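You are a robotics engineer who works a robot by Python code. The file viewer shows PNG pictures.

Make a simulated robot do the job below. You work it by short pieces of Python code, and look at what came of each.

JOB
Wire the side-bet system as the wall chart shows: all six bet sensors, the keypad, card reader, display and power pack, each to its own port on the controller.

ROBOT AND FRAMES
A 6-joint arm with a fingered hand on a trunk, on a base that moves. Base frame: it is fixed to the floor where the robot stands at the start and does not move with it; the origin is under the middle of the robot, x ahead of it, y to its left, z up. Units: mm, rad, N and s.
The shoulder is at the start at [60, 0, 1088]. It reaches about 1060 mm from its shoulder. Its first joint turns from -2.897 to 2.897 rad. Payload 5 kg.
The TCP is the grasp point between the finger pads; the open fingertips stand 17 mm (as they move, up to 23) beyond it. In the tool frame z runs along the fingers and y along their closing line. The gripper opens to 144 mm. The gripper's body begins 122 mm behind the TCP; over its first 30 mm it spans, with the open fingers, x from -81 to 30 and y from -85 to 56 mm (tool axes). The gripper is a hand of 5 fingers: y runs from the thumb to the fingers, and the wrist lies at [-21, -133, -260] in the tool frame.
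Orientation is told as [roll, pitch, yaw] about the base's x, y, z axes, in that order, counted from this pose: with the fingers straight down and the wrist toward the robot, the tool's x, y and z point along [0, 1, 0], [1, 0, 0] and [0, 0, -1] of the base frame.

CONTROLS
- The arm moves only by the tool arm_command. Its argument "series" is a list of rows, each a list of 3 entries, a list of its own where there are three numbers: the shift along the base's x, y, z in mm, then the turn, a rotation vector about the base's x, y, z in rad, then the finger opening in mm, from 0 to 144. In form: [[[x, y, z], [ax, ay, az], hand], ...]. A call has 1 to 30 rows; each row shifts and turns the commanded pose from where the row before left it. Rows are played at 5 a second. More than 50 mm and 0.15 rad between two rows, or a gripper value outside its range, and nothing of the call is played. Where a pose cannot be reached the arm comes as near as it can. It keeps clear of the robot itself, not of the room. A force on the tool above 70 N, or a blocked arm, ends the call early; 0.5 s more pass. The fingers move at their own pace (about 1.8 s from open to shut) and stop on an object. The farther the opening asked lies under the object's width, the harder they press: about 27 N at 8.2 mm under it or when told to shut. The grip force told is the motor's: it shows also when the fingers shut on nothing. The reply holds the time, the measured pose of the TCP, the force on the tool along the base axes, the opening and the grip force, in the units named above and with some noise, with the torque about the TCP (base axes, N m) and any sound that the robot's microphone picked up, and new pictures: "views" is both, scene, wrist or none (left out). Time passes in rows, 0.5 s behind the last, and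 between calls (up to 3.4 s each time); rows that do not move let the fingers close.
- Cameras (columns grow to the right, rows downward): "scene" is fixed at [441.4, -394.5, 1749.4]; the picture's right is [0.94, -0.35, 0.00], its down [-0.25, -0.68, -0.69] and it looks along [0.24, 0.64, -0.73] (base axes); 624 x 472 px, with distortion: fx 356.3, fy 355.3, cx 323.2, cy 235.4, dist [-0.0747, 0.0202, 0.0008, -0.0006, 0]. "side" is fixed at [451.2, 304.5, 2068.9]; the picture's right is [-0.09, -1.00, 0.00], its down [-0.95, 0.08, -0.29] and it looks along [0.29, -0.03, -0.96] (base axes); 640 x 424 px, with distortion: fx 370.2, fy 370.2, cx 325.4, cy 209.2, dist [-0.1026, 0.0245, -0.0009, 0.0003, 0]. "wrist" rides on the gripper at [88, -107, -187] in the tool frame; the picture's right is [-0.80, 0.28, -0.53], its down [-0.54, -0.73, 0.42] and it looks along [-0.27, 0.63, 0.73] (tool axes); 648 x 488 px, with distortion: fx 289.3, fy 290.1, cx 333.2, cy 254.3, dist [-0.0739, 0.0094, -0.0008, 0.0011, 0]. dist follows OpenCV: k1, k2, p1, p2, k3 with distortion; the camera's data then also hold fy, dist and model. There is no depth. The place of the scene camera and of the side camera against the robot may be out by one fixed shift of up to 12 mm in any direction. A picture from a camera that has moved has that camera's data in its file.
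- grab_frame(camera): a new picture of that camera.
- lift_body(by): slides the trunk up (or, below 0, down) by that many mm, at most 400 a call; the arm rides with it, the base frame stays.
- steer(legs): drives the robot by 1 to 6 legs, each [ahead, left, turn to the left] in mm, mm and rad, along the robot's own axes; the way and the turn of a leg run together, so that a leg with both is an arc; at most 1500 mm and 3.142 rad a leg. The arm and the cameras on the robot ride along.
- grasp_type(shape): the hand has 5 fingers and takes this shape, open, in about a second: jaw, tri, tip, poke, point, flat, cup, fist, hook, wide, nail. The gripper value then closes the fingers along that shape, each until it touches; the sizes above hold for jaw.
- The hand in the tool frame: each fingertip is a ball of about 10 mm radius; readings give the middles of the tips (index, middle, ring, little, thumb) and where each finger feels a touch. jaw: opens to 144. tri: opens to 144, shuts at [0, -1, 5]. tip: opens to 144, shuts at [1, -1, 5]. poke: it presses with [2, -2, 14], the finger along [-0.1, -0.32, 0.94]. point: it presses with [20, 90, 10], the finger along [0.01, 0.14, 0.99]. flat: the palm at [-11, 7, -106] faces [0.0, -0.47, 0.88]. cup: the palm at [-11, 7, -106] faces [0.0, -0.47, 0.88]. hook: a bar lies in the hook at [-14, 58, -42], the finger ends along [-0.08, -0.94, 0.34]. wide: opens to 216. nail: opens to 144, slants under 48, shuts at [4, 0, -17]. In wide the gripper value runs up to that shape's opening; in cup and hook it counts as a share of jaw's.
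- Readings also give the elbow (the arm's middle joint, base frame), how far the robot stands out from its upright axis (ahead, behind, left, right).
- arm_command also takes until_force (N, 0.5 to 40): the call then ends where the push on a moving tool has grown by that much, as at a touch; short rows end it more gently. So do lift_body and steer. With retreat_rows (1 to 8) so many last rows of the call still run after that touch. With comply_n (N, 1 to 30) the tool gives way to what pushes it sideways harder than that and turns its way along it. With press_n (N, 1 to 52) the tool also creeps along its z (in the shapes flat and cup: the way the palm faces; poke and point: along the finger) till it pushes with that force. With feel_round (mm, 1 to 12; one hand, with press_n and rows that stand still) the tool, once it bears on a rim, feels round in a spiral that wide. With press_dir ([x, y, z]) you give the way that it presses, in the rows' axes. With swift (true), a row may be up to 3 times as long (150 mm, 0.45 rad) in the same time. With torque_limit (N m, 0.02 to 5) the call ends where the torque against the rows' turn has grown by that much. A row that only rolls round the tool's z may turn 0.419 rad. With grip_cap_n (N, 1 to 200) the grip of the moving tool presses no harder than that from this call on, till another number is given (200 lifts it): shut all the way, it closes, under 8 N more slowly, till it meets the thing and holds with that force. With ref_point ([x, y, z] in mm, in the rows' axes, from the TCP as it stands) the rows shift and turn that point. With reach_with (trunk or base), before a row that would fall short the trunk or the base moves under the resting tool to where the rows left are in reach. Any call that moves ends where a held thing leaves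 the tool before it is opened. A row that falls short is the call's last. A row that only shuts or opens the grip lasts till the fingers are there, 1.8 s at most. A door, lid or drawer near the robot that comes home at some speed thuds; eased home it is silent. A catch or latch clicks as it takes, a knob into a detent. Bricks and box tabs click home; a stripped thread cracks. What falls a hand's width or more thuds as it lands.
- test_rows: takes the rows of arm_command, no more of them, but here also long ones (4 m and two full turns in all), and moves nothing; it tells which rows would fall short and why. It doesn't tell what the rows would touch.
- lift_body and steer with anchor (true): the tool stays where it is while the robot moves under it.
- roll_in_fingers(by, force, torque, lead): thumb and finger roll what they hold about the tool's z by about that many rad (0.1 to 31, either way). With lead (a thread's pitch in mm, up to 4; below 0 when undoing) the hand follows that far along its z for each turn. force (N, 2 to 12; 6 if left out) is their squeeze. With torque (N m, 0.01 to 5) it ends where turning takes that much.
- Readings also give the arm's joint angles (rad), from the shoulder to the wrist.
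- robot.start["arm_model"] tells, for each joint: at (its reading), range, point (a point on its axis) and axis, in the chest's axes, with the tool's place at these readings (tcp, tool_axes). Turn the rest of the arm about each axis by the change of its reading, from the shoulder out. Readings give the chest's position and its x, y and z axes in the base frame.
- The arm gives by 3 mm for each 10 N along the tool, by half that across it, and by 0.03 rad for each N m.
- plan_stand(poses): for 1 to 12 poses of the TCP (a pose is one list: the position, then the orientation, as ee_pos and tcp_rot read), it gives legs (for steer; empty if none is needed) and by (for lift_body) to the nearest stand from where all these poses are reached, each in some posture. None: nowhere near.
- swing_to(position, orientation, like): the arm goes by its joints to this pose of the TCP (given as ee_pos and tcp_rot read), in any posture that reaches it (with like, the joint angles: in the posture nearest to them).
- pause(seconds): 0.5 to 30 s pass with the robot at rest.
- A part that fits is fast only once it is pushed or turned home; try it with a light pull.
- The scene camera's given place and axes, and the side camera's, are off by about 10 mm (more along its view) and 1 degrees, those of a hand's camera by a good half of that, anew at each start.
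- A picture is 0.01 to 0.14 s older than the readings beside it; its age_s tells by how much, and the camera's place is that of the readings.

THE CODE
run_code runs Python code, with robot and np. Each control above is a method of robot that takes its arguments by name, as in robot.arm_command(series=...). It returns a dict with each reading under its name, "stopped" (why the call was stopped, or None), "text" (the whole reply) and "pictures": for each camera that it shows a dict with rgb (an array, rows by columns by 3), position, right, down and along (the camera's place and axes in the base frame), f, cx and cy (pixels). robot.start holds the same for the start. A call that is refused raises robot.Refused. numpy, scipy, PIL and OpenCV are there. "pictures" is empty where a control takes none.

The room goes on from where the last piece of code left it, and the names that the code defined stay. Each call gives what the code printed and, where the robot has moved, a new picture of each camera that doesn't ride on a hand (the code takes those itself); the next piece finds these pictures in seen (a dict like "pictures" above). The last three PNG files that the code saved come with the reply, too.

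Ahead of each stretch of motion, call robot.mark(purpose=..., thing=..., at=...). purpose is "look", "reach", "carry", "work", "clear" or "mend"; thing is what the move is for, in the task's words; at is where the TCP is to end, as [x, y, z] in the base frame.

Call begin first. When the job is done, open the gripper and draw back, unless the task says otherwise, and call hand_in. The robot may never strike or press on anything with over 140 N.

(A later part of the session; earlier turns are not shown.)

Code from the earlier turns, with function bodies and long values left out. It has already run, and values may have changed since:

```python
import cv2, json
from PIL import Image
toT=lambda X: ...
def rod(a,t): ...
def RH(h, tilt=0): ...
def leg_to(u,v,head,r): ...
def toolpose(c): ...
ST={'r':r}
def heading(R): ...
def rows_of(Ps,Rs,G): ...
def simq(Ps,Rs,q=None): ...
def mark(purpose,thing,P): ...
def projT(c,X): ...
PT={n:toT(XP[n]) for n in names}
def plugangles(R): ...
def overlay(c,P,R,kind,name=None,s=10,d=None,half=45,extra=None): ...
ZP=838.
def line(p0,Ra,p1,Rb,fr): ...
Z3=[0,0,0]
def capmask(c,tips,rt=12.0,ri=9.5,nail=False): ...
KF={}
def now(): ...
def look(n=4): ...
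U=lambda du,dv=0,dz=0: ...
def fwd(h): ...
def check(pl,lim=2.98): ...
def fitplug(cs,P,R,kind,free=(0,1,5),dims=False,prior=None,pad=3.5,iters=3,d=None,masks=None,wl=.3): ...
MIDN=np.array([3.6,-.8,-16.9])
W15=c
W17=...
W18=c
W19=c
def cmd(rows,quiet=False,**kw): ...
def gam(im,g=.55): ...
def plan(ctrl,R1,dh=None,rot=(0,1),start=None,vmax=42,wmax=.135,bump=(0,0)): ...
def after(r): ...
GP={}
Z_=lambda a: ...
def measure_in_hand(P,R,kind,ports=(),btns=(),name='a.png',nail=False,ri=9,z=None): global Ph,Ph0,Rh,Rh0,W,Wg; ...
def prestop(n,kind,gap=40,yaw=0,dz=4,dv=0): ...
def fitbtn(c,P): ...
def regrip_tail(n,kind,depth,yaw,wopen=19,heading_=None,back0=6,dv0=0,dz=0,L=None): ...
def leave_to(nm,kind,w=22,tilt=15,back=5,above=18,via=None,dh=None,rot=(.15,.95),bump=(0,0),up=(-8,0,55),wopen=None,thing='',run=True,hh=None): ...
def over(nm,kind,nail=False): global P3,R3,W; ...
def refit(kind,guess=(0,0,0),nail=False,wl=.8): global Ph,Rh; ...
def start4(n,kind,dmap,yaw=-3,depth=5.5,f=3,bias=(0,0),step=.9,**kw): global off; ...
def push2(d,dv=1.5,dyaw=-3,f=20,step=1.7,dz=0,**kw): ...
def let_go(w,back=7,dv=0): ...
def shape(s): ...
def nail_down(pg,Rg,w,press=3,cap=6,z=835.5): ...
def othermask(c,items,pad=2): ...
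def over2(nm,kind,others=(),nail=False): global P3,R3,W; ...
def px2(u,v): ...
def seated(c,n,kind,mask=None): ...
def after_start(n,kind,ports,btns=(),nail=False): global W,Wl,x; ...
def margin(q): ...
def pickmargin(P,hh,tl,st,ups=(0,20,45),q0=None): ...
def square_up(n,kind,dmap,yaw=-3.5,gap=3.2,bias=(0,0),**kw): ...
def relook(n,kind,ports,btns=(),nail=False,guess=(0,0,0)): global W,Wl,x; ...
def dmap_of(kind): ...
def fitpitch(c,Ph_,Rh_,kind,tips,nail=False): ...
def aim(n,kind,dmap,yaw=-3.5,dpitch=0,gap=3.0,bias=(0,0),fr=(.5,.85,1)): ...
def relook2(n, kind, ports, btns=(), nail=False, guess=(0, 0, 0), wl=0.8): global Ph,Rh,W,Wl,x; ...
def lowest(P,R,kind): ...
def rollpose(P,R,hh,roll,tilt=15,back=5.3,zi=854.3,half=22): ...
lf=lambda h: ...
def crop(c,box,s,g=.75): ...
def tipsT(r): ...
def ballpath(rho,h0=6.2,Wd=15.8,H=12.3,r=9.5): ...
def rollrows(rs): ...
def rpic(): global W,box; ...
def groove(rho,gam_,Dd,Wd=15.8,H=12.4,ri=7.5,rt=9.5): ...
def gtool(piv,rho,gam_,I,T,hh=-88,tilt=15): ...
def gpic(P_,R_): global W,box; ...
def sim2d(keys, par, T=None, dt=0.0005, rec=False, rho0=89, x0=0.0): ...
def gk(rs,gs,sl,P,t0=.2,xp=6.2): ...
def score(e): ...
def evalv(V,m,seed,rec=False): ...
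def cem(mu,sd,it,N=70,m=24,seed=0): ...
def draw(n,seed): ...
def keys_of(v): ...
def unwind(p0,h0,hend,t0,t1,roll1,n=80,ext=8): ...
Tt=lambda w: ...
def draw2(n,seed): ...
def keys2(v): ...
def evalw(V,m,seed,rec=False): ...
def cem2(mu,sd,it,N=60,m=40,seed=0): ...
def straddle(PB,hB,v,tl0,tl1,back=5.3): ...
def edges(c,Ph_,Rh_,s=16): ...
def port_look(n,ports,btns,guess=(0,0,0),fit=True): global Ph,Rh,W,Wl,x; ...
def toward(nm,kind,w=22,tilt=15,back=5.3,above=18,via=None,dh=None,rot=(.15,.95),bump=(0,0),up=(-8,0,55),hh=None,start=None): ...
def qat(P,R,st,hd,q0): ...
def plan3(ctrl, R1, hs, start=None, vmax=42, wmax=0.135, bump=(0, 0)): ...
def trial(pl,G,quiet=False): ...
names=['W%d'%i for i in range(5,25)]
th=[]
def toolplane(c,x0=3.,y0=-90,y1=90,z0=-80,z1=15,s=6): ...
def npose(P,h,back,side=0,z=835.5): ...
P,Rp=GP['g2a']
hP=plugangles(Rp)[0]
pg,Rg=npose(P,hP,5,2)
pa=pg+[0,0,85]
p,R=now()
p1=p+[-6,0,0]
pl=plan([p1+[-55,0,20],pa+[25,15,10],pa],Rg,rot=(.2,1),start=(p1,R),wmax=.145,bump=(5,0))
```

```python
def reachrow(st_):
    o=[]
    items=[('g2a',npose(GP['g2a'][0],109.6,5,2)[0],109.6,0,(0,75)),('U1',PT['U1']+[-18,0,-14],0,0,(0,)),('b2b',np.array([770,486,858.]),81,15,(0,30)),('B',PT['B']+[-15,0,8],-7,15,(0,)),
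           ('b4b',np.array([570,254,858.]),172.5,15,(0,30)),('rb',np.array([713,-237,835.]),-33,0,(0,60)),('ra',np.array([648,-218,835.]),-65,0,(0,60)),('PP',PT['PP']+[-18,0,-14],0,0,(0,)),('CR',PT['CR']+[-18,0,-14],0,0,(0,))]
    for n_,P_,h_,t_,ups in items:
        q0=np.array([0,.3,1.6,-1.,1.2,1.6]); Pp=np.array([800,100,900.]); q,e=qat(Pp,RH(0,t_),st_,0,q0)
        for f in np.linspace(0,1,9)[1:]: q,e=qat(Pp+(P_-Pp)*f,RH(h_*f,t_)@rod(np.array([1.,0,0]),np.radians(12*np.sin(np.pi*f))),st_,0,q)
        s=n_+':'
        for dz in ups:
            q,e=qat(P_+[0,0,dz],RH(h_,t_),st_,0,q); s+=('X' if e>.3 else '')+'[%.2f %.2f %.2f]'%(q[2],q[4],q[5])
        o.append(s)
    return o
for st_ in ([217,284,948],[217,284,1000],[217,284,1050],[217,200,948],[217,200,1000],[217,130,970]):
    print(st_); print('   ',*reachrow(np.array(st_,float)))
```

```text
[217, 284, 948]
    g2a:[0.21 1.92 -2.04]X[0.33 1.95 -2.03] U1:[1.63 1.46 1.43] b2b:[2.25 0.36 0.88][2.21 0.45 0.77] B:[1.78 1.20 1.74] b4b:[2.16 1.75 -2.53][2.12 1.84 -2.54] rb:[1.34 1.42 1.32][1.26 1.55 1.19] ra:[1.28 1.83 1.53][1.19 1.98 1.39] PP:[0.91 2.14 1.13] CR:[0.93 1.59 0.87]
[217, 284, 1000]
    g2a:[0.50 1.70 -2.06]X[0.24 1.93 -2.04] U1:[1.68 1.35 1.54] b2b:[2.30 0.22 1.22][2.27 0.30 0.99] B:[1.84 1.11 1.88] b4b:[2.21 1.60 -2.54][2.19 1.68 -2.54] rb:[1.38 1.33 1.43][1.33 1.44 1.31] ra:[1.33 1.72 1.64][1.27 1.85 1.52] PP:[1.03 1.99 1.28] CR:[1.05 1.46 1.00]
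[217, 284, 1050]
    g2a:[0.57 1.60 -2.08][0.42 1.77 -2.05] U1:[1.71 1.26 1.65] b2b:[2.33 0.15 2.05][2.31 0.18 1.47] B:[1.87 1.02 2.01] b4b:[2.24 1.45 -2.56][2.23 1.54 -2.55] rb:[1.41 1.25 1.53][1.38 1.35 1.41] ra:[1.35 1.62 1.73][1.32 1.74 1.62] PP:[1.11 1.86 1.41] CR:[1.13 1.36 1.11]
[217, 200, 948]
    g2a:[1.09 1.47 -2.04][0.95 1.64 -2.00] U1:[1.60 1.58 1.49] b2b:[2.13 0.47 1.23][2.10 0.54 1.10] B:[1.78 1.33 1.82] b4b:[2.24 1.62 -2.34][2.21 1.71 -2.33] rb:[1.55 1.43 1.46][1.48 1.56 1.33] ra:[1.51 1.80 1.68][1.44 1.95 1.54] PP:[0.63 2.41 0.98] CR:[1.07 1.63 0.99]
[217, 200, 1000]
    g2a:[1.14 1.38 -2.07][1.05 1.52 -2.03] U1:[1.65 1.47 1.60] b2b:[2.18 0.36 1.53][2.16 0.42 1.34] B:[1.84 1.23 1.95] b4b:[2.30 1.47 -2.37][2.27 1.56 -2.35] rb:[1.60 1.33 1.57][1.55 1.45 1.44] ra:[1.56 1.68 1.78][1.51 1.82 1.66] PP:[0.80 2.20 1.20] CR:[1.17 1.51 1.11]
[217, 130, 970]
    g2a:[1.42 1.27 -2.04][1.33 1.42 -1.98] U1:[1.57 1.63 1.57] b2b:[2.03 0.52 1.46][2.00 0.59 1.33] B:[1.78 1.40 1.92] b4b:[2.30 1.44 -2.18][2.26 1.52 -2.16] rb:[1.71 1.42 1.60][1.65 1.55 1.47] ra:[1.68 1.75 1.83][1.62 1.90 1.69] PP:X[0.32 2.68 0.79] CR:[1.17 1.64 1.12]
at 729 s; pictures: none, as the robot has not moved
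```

```python
ch=toT(ST['r']['chest position']); sh=np.array([0,200-ch[1],0]); pa=pg+[0,0,82]-sh
mk=lambda p1,R: plan([p1+[-60,0,15],pa+[25,-8,5],pa],Rg,rot=(.22,1),start=(p1,R),wmax=.145,bump=(6,0))
p,R=now(); pl=mk(p+[-6,0,0],R); check(pl)
ok,rows=trial((np.vstack([p,pl[0]]),np.concatenate([[R],pl[1]])),21)
if ok:
    let_go(21,back=6); pl=mk(*now()); ok,rows=trial(pl,21)
    if ok:
        mark('reach','grey lead plug for port U1',pg); r=cmd(rows)
        r=robot.steer(legs=[leg_to(216,200,ST['r']['robot x, y, heading'][2],ST['r'])]); after(r); print(toT(r['chest position']))
        W=look(10); Image.fromarray(cv2.resize(gam(W['rgb'],.8),None,fx=1.6,fy=1.6,interpolation=cv2.INTER_CUBIC)).save('c.png')
        r=shape('nail'); print(r['fingertips'])
        W=look(10); P3,R3,d3,e=fitplug(W,np.r_[P[:2],ZP+4.1],Rp,'g'); print(P3,plugangles(R3),e); overlay(W,P3,R3,'g','a.png',s=10)
```

```text
rows 17 maxerr 0.0 max dq 0.29 qmax [1.06 0.74 1.42 0.16 1.66 1.18] qmin [ 0.67  0.47  0.94 -0.86  0.75 -2.  ] end [ 1.06  0.74  0.94  0.15  1.66 -2.  ]
   test: every row is in reach
t 730.4 stop None | tcp [ 850.07 -268.11  886.48] h -6.01 z-axis [14.57 -2.61] | [0.1, 0.6, 0.4] [0.0, 0.02, 0.04] 21.9 0.1 q [ 0.68  0.62  1.24 -0.86  0.92  1.18]
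    ["joints allow a turn about the tool's z of: [0.698, -0.524]"]
   test: every row is in reach
t 735.2 stop None | tcp [ 728.23 -246.88  917.2 ] h 109.63 z-axis [-0.03  0.01] | [1.0, -0.4, 0.4] [-0.02, 0.01, 0.01] 21.9 0.0 q [ 1.06  0.74  0.95  0.15  1.65 -2.  ]
    ["joints allow a turn about the tool's z of: [2.967, -0.349]"]
t 736.6 stop None | tcp [ 726.85 -331.    916.47] h 109.50 z-axis [-0.12  0.01] | [-0.1, 0.3, 0.4] [0.01, -0.01, -0.03] 21.9 0.0 q [ 1.06  0.74  0.95  0.15  1.65 -2.  ]
[216.64 195.83 950.  ]
t 737.5 stop None | tcp [ 726.84 -331.05  916.57] h 109.50 z-axis [-0.11 -0.02] | [0.2, -1.1, 0.9] [0.0, 0.02, -0.01] 134.7 0.1 q [ 1.06  0.74  0.95  0.15  1.65 -2.  ]
[[-0.4, 76.9, 4.8], [-12.1, -4.9, -67.2], [-34.7, -10.0, -79.3], [-51.4, -10.7, -87.6], [0.0, -80.7, 3.0]]
[ 722.47 -321.41  848.06] [110.39  -0.     0.  ] 1.070064718998978
at 743 s; pictures: scene, side, c.png, a.png
```

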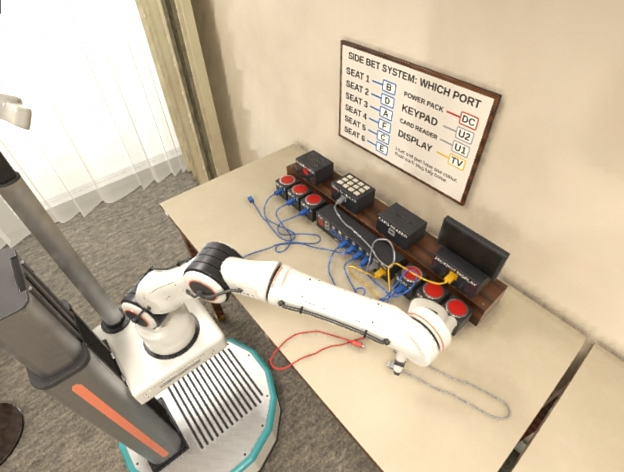

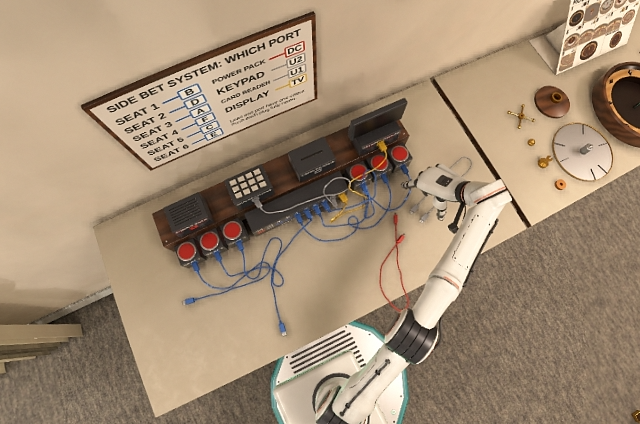

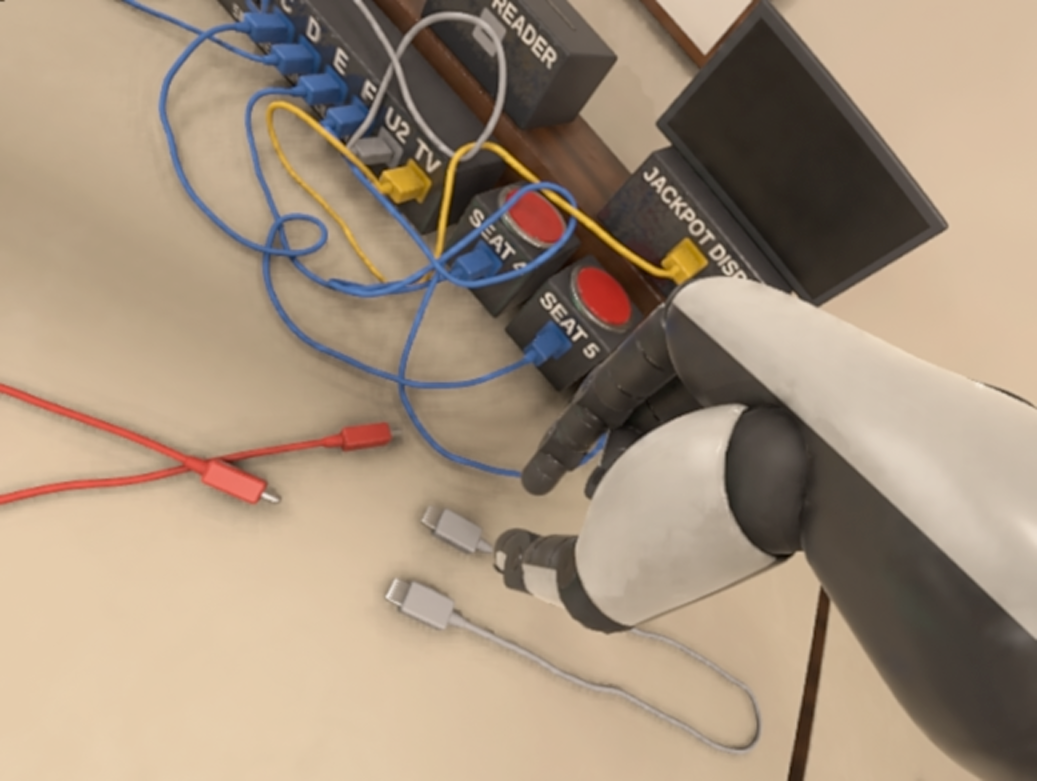

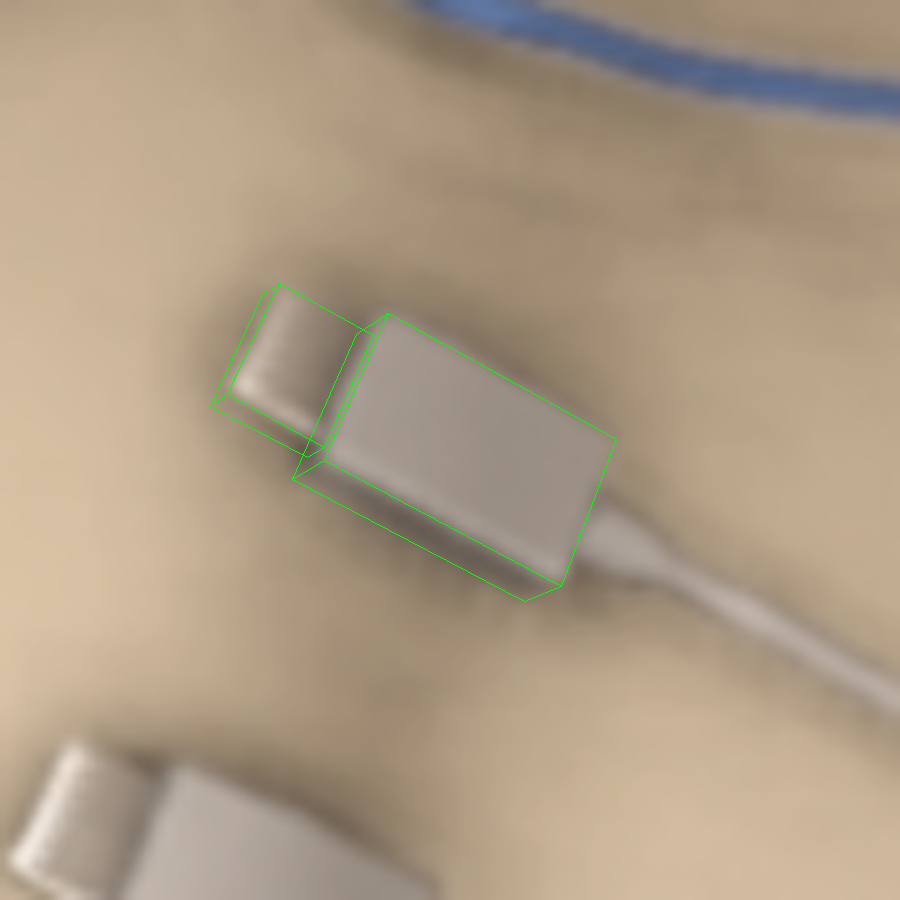

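```python
GP['g2a']=(P3.copy(),R3.copy()); hP=plugangles(R3)[0]; pg,Rg=npose(P3,hP,5,2); p,R=now()
fr=np.array([.04,.12,.25,.42,.6,.76,.88,.96,1]); Ps,Rs,_=line(p,R,pg+[0,0,18],Rg,list(fr))
mark('reach','grey lead plug for port U1',pg)
r=cmd(rows_of(Ps,Rs,[23]*len(Ps))); print(r['fingertips'][0],r['fingertips'][4])
over2('g2a','g',[('g2b','g')],nail=True); print(npose(P3,plugangles(R3)[0],5,2)[0])
```

```text
t 745.5 stop None | tcp [ 728.39 -328.54  853.54] h 110.44 z-axis [ 0.07 -0.03] | [0.1, 0.1, -0.3] [0.02, 0.01, -0.01] 26.9 2.7 q [ 1.05  0.76  1.06  0.23  1.51 -2.05]
    ["joints allow a turn about the tool's z of: [1.047, -0.524]"]
[2.9, 23.7, -15.4] [2.7, -24.9, -18.0]
over [ 723.07 -320.83  848.06] [110.85  -0.     0.  ] 1.21
[ 728.74 -327.87  835.5 ]
at 745 s; pictures: scene, side, c.png, a.png
```

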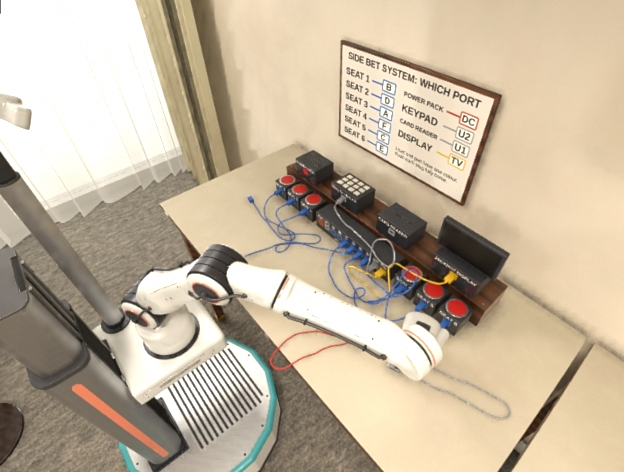

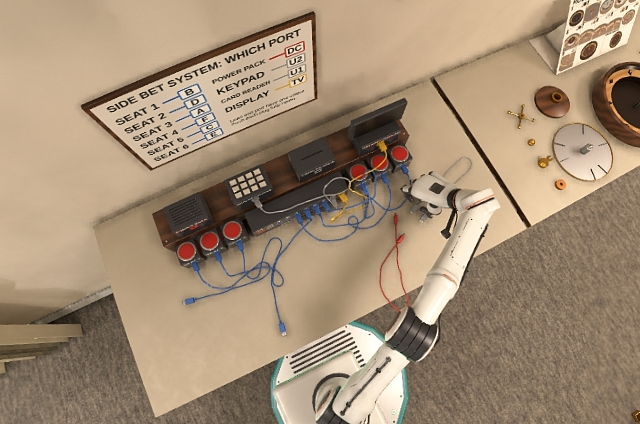

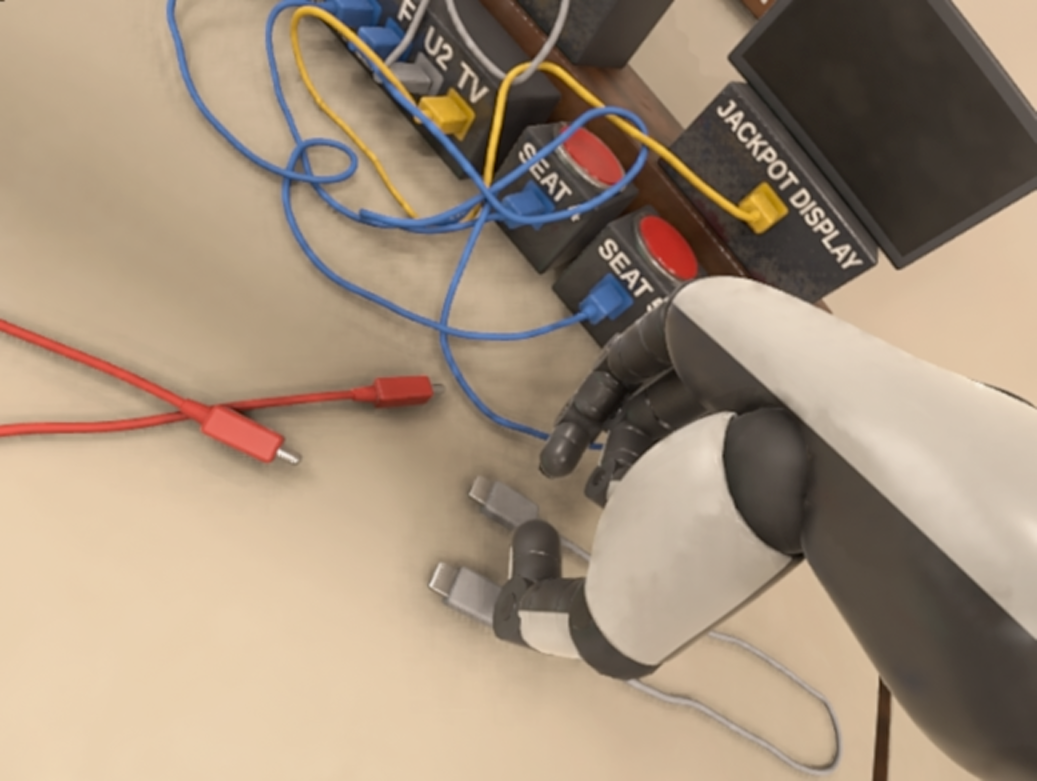

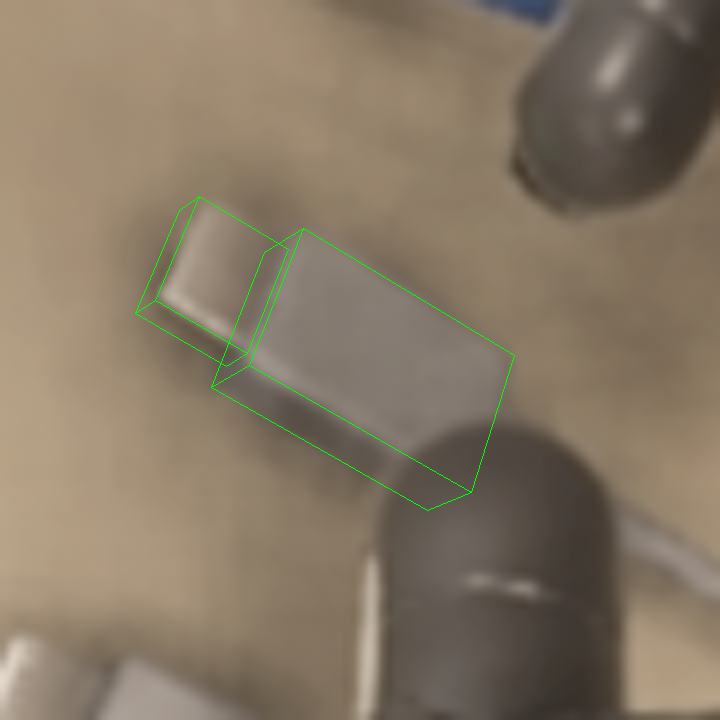

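```python
hP=plugangles(R3)[0]; pg,Rg=npose(P3,hP,5,2)
mark('reach','grey lead plug for port U1',pg)
r=nail_down(pg,Rg,23,press=3,cap=6)
if r: 
    measure_in_hand(P3,R3,'g',nail=True); print(ST['r']['touch'],ST['r']['grip_force'],ST['r']['gripper_width'])
Image.fromarray(crop(look(8),(250,230,400,400),6,.7)).save('c.png')
```

```text
t 747.0 stop stopped in row 4: the force on the tool changed by as much as was asked; the commanded pose now lies on the row's line, as far along as the tool got | tcp [ 728.51 -327.97  838.21] h 110.74 z-axis [ 0.02 -0.02] | [-0.1, 0.8, 1.4] [-0.03, 0.02, 0.01] 23.0 0.1 q [ 1.05  0.77  1.09  0.25  1.48 -2.05]
    ['touch: [-, -, -, -, [0.6, -39.8, -11.4]]', "joints allow a turn about the tool's z of: [1.047, -0.524]", "stopped in row 4: the force on the tool changed by as much as was asked; the commanded pose now lies on the row's line, as far along as the tool got"]
t 749.2 stop None | tcp [ 728.45 -327.9   836.9 ] h 110.70 z-axis [ 0.02 -0.01] | [0.5, 0.5, 3.6] [0.02, 0.06, -0.02] 10.4 5.7 q [ 1.05  0.77  1.09  0.25  1.48 -2.05]
    ['mean force: [0.29, 0.2, 1.91]', 'touch: [[3.2, 7.1, -10.9], -, -, -, [1.4, -9.3, -10.9]]', "joints allow a turn about the tool's z of: [1.047, -0.524]"]
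[5.3, 14.9, -15.4] [2.2, -17.9, -18.1] [0.6 0.3 3.6] true [ 728.41 -327.79  837.47] read [ 728.28 -328.1   837.7 ]
plug [ 724.63 -320.98  848.06] [111.16  -0.     0.  ] 1.25 Ph [  7.7   -1.14 -10.6 ] yaw in hand 0.5
[[3.2, 7.1, -10.9], None, None, None, [1.4, -9.3, -10.9]] 5.7 10.4
at 749 s; pictures: scene, side, a.png, c.png
```

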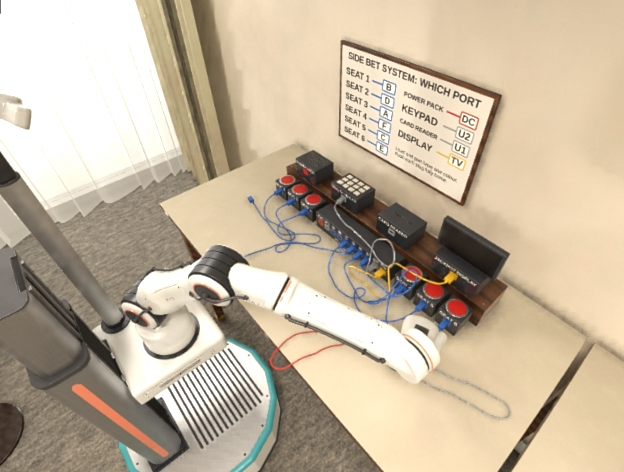

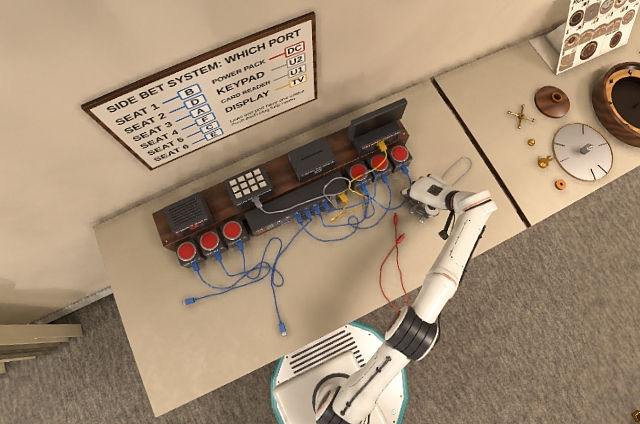

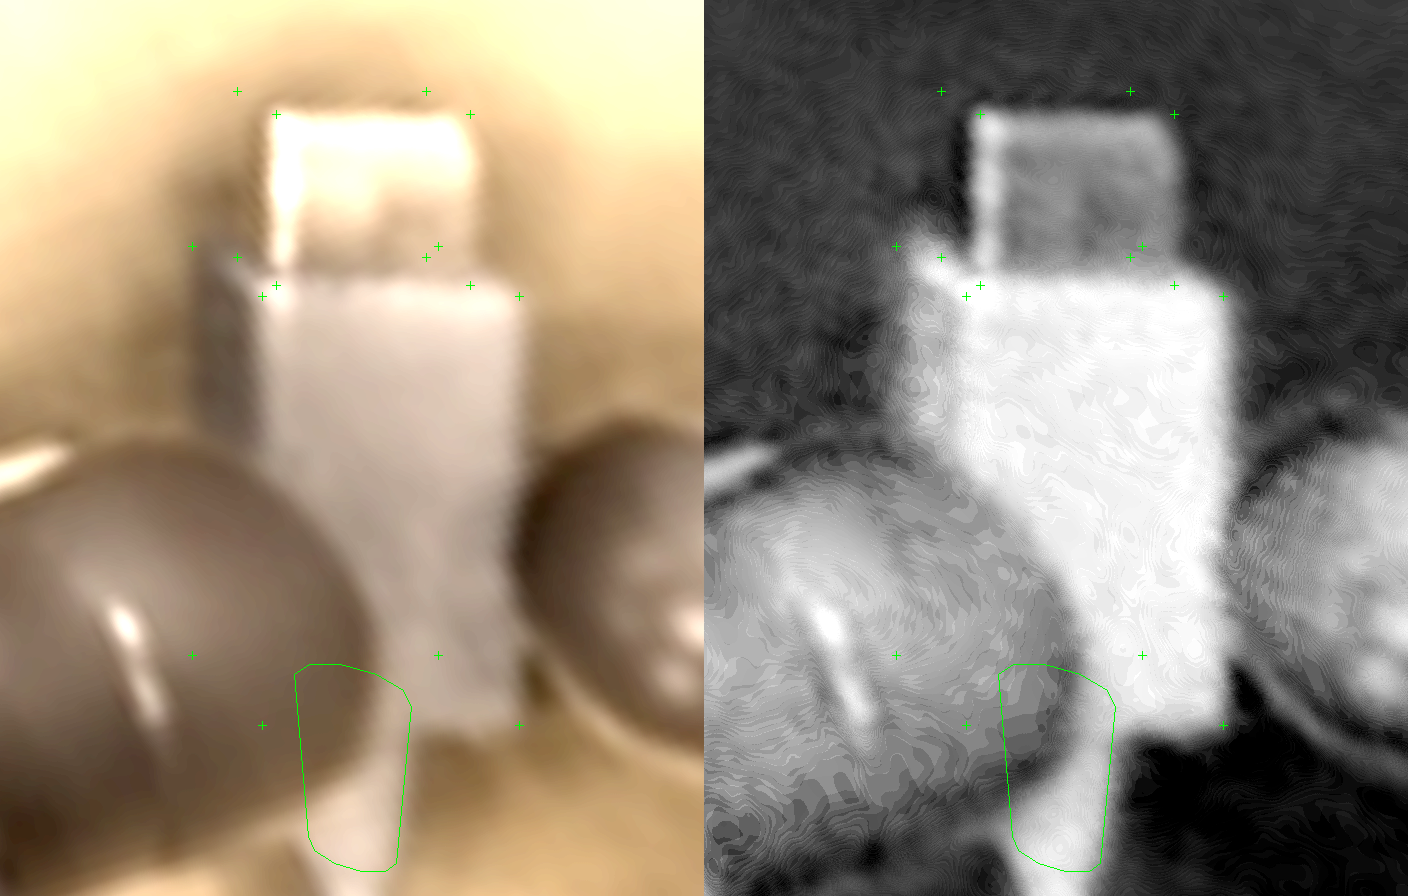

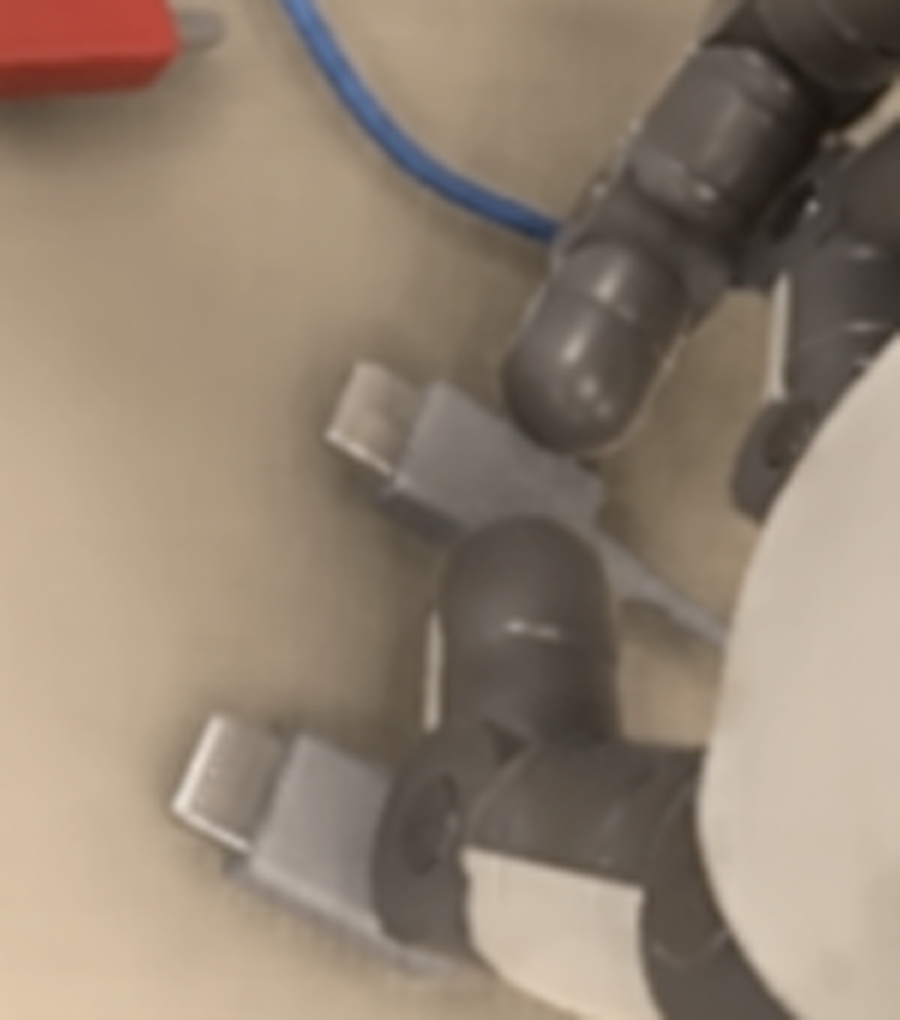

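```python
mark('reach','grey lead plug for port U1',now()[0]+[0,0,-3])
r=cmd([[U(0,0,-1.4),Z3,0]]*4,until_force=9,grip_cap_n=3); print(r['fingertips'][0],r['fingertips'][4],KF['true'][0],toT(r['ee_pos']))
measure_in_hand(np.array([724.6,-321,848]),R3,'g',nail=True)
```

```text
t 750.8 stop stopped in row 4: the force on the tool changed by as much as was asked; the commanded pose now lies on the row's line, as far along as the tool got | tcp [ 728.37 -327.96  836.37] h 110.65 z-axis [ 0.02 -0.03] | [0.4, 1.5, 3.0] [0.02, -0.01, 0.04] 11.3 3.1 q [ 1.05  0.77  1.09  0.25  1.48 -2.05]
    ['touch: [[3.9, 7.5, -11.3], -, -, -, [1.7, -8.9, -12.0]]', "joints allow a turn about the tool's z of: [1.047, -0.524]", "stopped in row 4: the force on the tool changed by as much as was asked; the commanded pose now lies on the row's line, as far along as the tool got"]
[3.1, 15.3, -16.7] [2.2, -17.9, -18.1] [ 728.41 -327.84  837.29] [ 728.21 -328.29  837.5 ]
plug [ 724.57 -321.09  848.06] [111.51  -0.     0.  ] 1.29 Ph [  7.66  -1.22 -10.79] yaw in hand 0.9
at 751 s; pictures: scene, side, a.png
```

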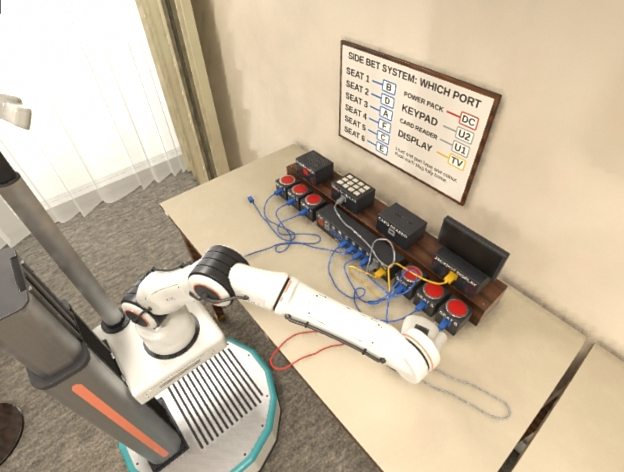

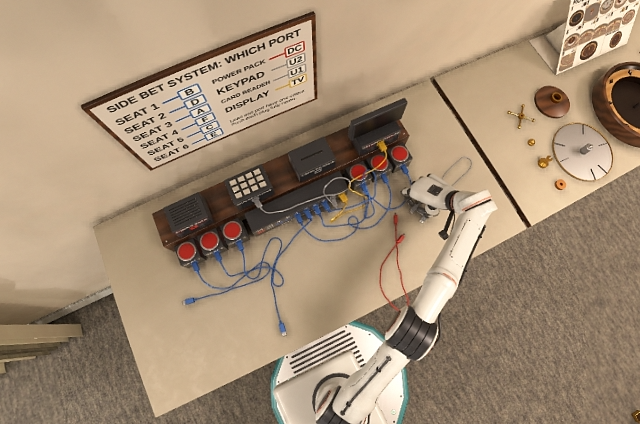

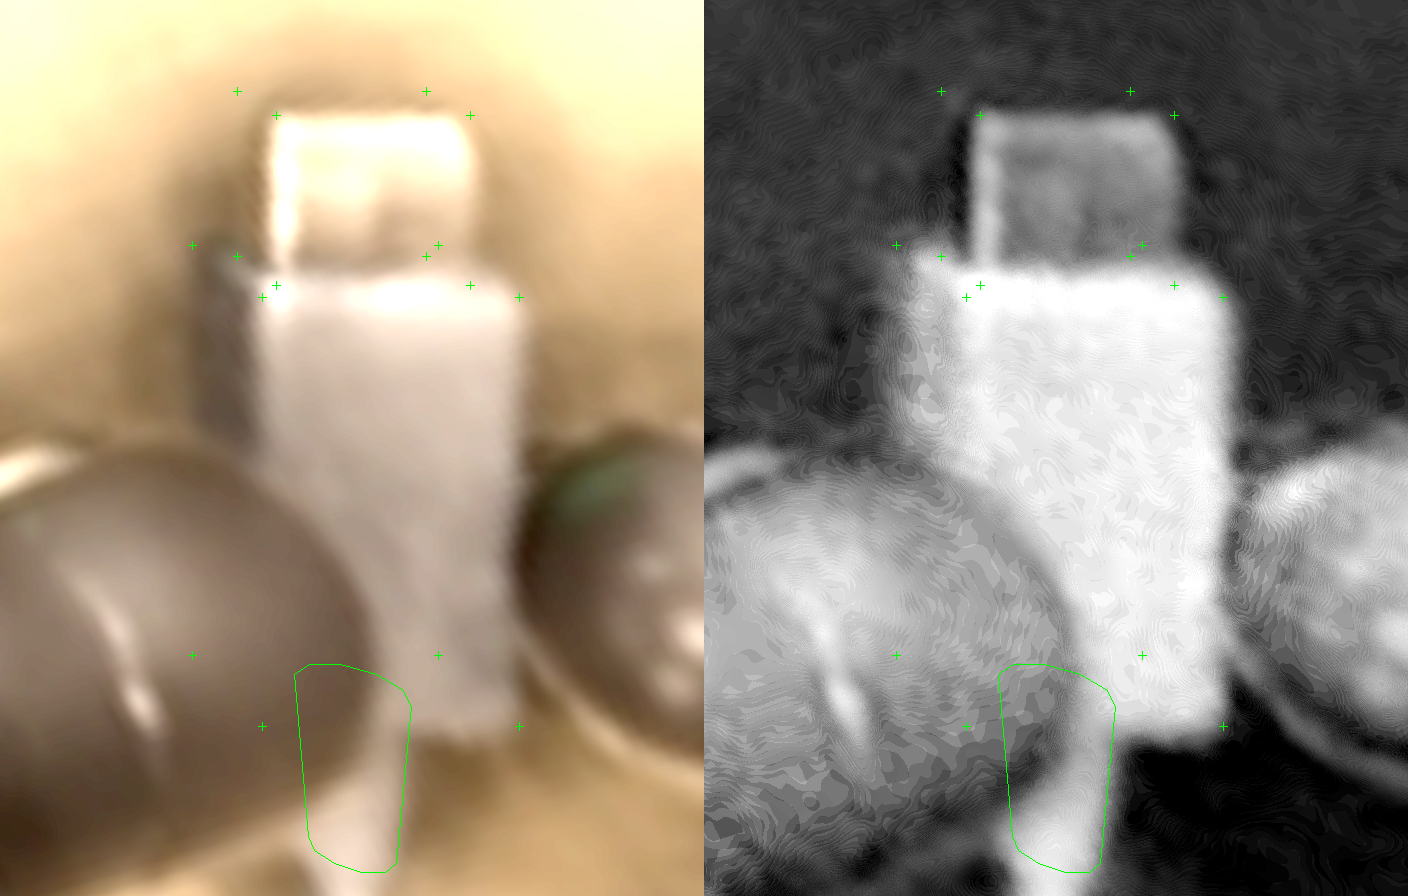

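```python
p,R=now(); d=R[:,1]*7.5
mark('mend','grey lead plug for port U1',p+d+[0,0,-2])
r=cmd([[U(*(d*.5+[0,0,1.6])),Z3,0],[U(*(d*.5+[0,0,-.3])),Z3,0],[Z3,Z3,19]],grip_cap_n=6); print(r['fingertips'][0],r['fingertips'][4])
W=look(10); P3,R3,d3,e=fitplug(W,np.array([724.6,-321,848.06])+d,R3,'g',masks=[capmask(W,ST['r']['fingertips'],nail=True)]); print(P3,plugangles(R3),e,npose(P3,plugangles(R3)[0],4.5,0)[0]); overlay(W,P3,R3,'g','a.png',s=8)
```

```text
t 752.3 stop None | tcp [ 735.46 -325.09  837.9 ] h 110.70 z-axis [0.01 0.  ] | [0.6, 0.0, 1.2] [0.04, 0.0, 0.0] 19.6 0.1 q [ 1.04  0.78  1.08  0.24  1.49 -2.05]
    ["joints allow a turn about the tool's z of: [1.047, -0.524]"]
[3.4, 21.1, -15.8] [3.0, -20.9, -18.2]
[ 732.01 -318.24  848.06] [110.74  -0.     0.  ] 1.3089013275713157 [ 735.63 -325.53  835.5 ]
at 752 s; pictures: scene, side, a.png
```

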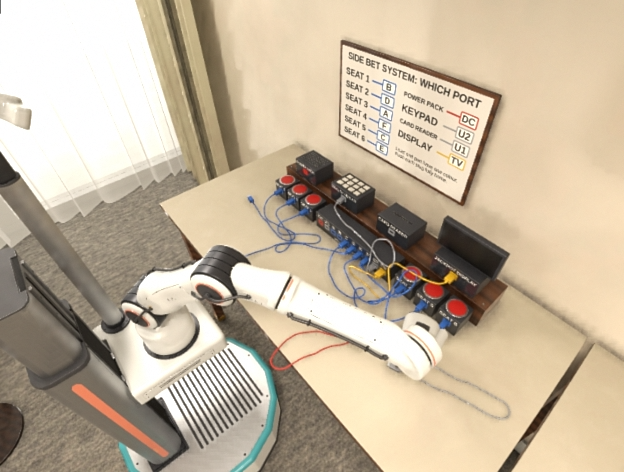

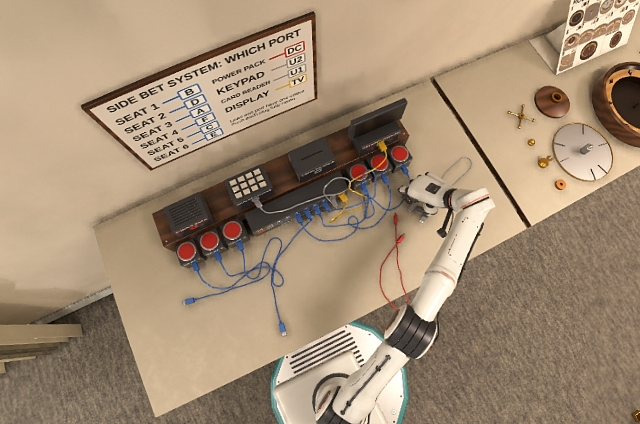

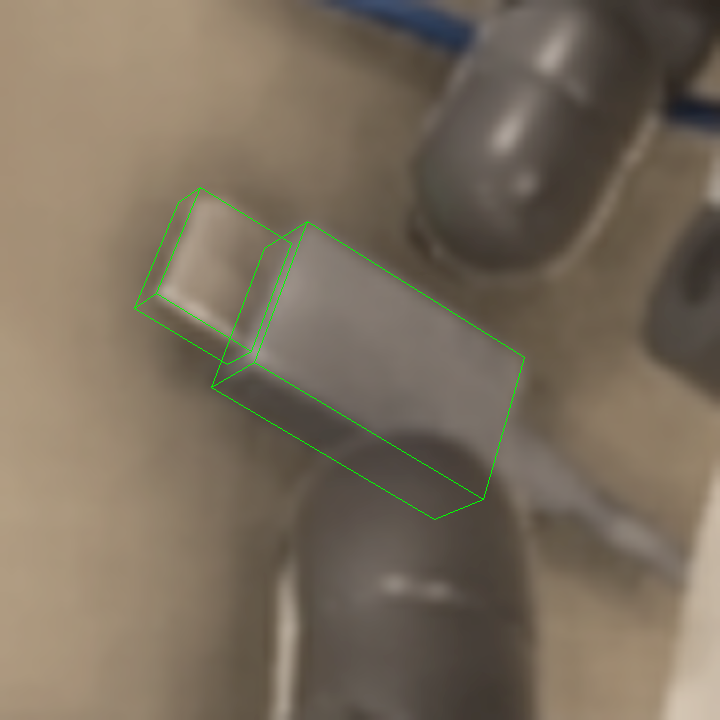

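```python
mark('reach','grey lead plug for port U1',now()[0]+[0,0,-4])
r=cmd([[U(.1,-.2,-1.5),Z3,19]]*3,until_force=3); print(KF['true'][0])
if KF['true'][0][2]<836:
    r=cmd([[Z3,Z3,19]]+[[Z3,Z3,0]]*2,press_n=3,press_dir=[0,0,-1],grip_cap_n=6); print(r['fingertips'][0],r['fingertips'][4],KF['true'][0],toT(r['ee_pos']))
    measure_in_hand(P3,R3,'g',nail=True)
```

```text
t 753.5 stop stopped in row 3: the force on the tool changed by as much as was asked; the commanded pose now lies on the row's line, as far along as the tool got | tcp [ 735.54 -325.29  836.32] h 110.73 z-axis [-0.    0.01] | [0.1, 0.0, 1.0] [-0.02, 0.01, -0.03] 19.5 0.0 q [ 1.04  0.78  1.07  0.24  1.48 -2.05]
    ['touch: [-, -, -, -, [-0.7, -48.5, -13.6]]', "joints allow a turn about the tool's z of: [1.047, -0.524]", "stopped in row 3: the force on the tool changed by as much as was asked; the commanded pose now lies on the row's line, as far along as the tool got"]
[ 735.52 -325.27  836.32]
at 753 s; pictures: scene, side
```

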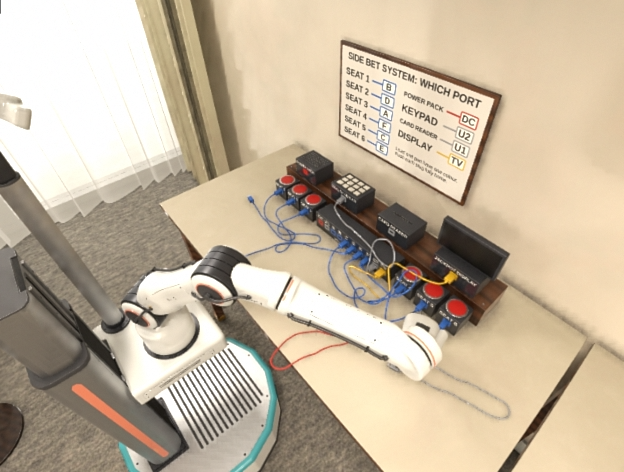

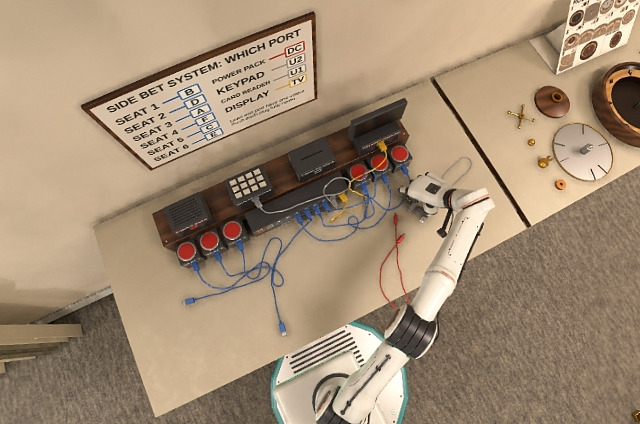

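```python
r=cmd([[Z3,Z3,19]]*2+[[Z3,Z3,0]]*2,press_n=5,press_dir=[0,0,-1],grip_cap_n=7); print(r['fingertips'][0],r['fingertips'][4],KF['true'][0],toT(r['ee_pos']))
measure_in_hand(P3,R3,'g',nail=True)
```

```text
t 755.1 stop None | tcp [ 735.62 -325.39  834.12] h 110.73 z-axis [-0.01  0.  ] | [-0.1, 0.1, 3.8] [-0.09, 0.08, -0.01] 12.3 6.6 q [ 1.04  0.78  1.07  0.24  1.48 -2.04]
    ['mean force: [-0.18, -0.04, 3.53]', 'touch: [[2.5, 8.1, -13.9], -, -, -, [2.6, -9.0, -15.2]]', "joints allow a turn about the tool's z of: [1.047, -0.524]"]
[4.5, 14.5, -15.7] [2.7, -18.1, -17.7] [ 735.71 -325.56  835.18] [ 735.69 -325.81  834.6 ]
plug [ 732.1  -317.97  848.06] [111.87  -0.     0.  ] 1.46 Ph [  8.37  -0.7  -12.89] yaw in hand 1.1
at 755 s; pictures: scene, side, a.png
```

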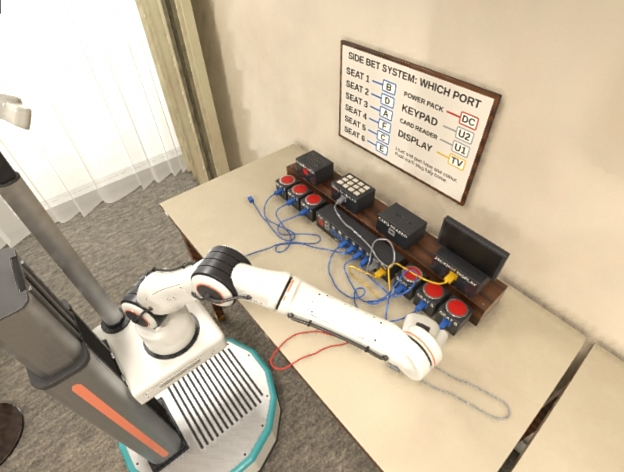

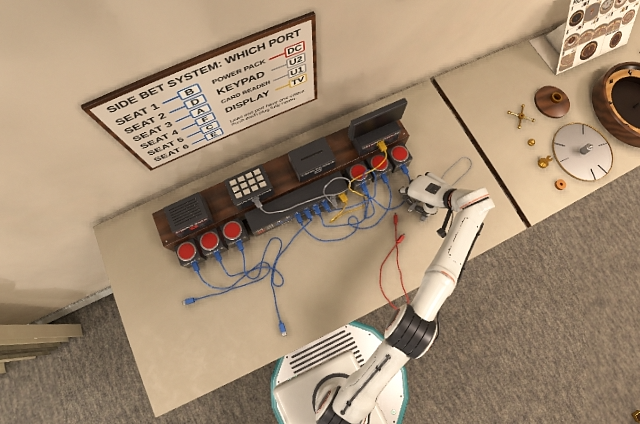

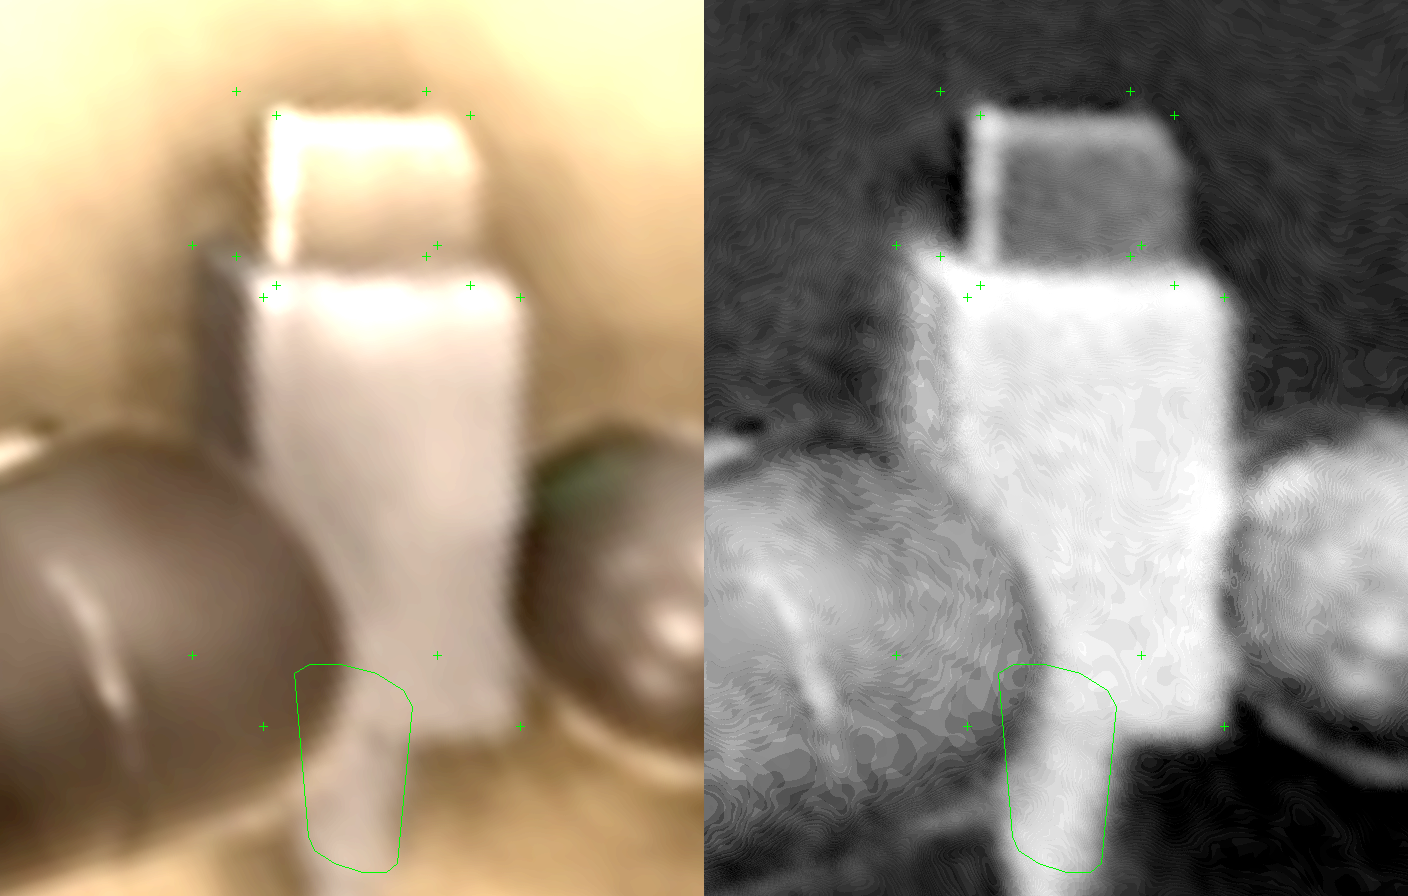

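```python
pt,Rt=prestop('U1','g',gap=12,yaw=-1,dz=.5,dv=.5); p,R=now(); print(pt,heading(Rt))
ctrl=[p+[-2,3,50],np.array([715,-230,935.]),np.array([715,-50,930.]),np.array([715,140,915.]),pt+[-65,0,20],pt+[-25,0,1],pt]
pl=plan3(ctrl,Rt,[(0,heading(R)),(.25,heading(R)-6),(.5,70),(.85,heading(Rt)+1),(1,heading(Rt))],wmax=.14,bump=(0,0)); check(pl); ok,rows=trial(pl,0)
print(np.c_[pl[0].round(0),[round(heading(x)) for x in pl[1]],simq(pl[0],pl[1])[0].round(2)])
```

```text
[827.72 155.56 866.04] -2.0784139869961713
rows 20 maxerr 0.0 max dq 0.53 qmax [1.04 0.78 2.22 0.4  1.59 1.55] qmin [-0.18 -0.22  1.07 -1.12  0.58 -2.04] end [-0.18  0.35  1.67 -1.12  1.59  1.54]
   test: every row is in reach
[[ 736.   -325.    834.    111.      1.04    0.78    1.07    0.24    1.48   -2.04]
 [ 734.   -321.    850.    110.      1.04    0.75    1.09    0.24    1.49   -2.03]
 [ 731.   -297.    873.    109.      1.03    0.65    1.2     0.26    1.45   -2.  ]
 [ 727.   -259.    891.    107.      1.      0.51    1.36    0.29    1.37   -1.94]
 [ 724.   -219.    902.    105.      0.96    0.39    1.52    0.33    1.29   -1.87]
 [ 723.   -178.    909.    102.      0.92    0.27    1.67    0.37    1.19   -1.77]
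 [ 722.   -136.    913.     96.      0.86    0.15    1.82    0.4     1.05   -1.61]
 [ 723.    -94.    915.     89.      0.78    0.02    1.96    0.4     0.9    -1.38]
 [ 725.    -53.    915.     81.      0.67   -0.08    2.07    0.33    0.74   -1.05]
 [ 728.    -13.    913.     73.      0.54   -0.17    2.16    0.13    0.62   -0.6 ]
 [ 732.     23.    910.     65.      0.39   -0.21    2.21   -0.2     0.58   -0.07]
 [ 737.     49.    907.     57.      0.26   -0.22    2.22   -0.52    0.63    0.4 ]
 [ 742.     69.    904.     49.      0.15   -0.2     2.21   -0.76    0.74    0.74]
 [ 747.     87.    901.     41.      0.06   -0.16    2.19   -0.91    0.88    0.98]
 [ 752.    102.    897.     33.     -0.02   -0.11    2.14   -1.      1.02    1.15]
 [ 758.    115.    894.     25.     -0.08   -0.04    2.08   -1.06    1.16    1.28]
 [ 765.    127.    889.     17.     -0.12    0.03    2.01   -1.09    1.29    1.38]
 [ 774.    138.    885.      9.     -0.15    0.11    1.93   -1.11    1.41    1.46]
 [ 787.    148.    878.      1.     -0.17    0.21    1.83   -1.12    1.54    1.53]
 [ 813.    155.    868.     -2.     -0.18    0.3     1.73   -1.12    1.58    1.55]
 [ 828.    156.    866.     -2.     -0.18    0.35    1.67   -1.12    1.59    1.54]]
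at 755 s; pictures: scene, side
```

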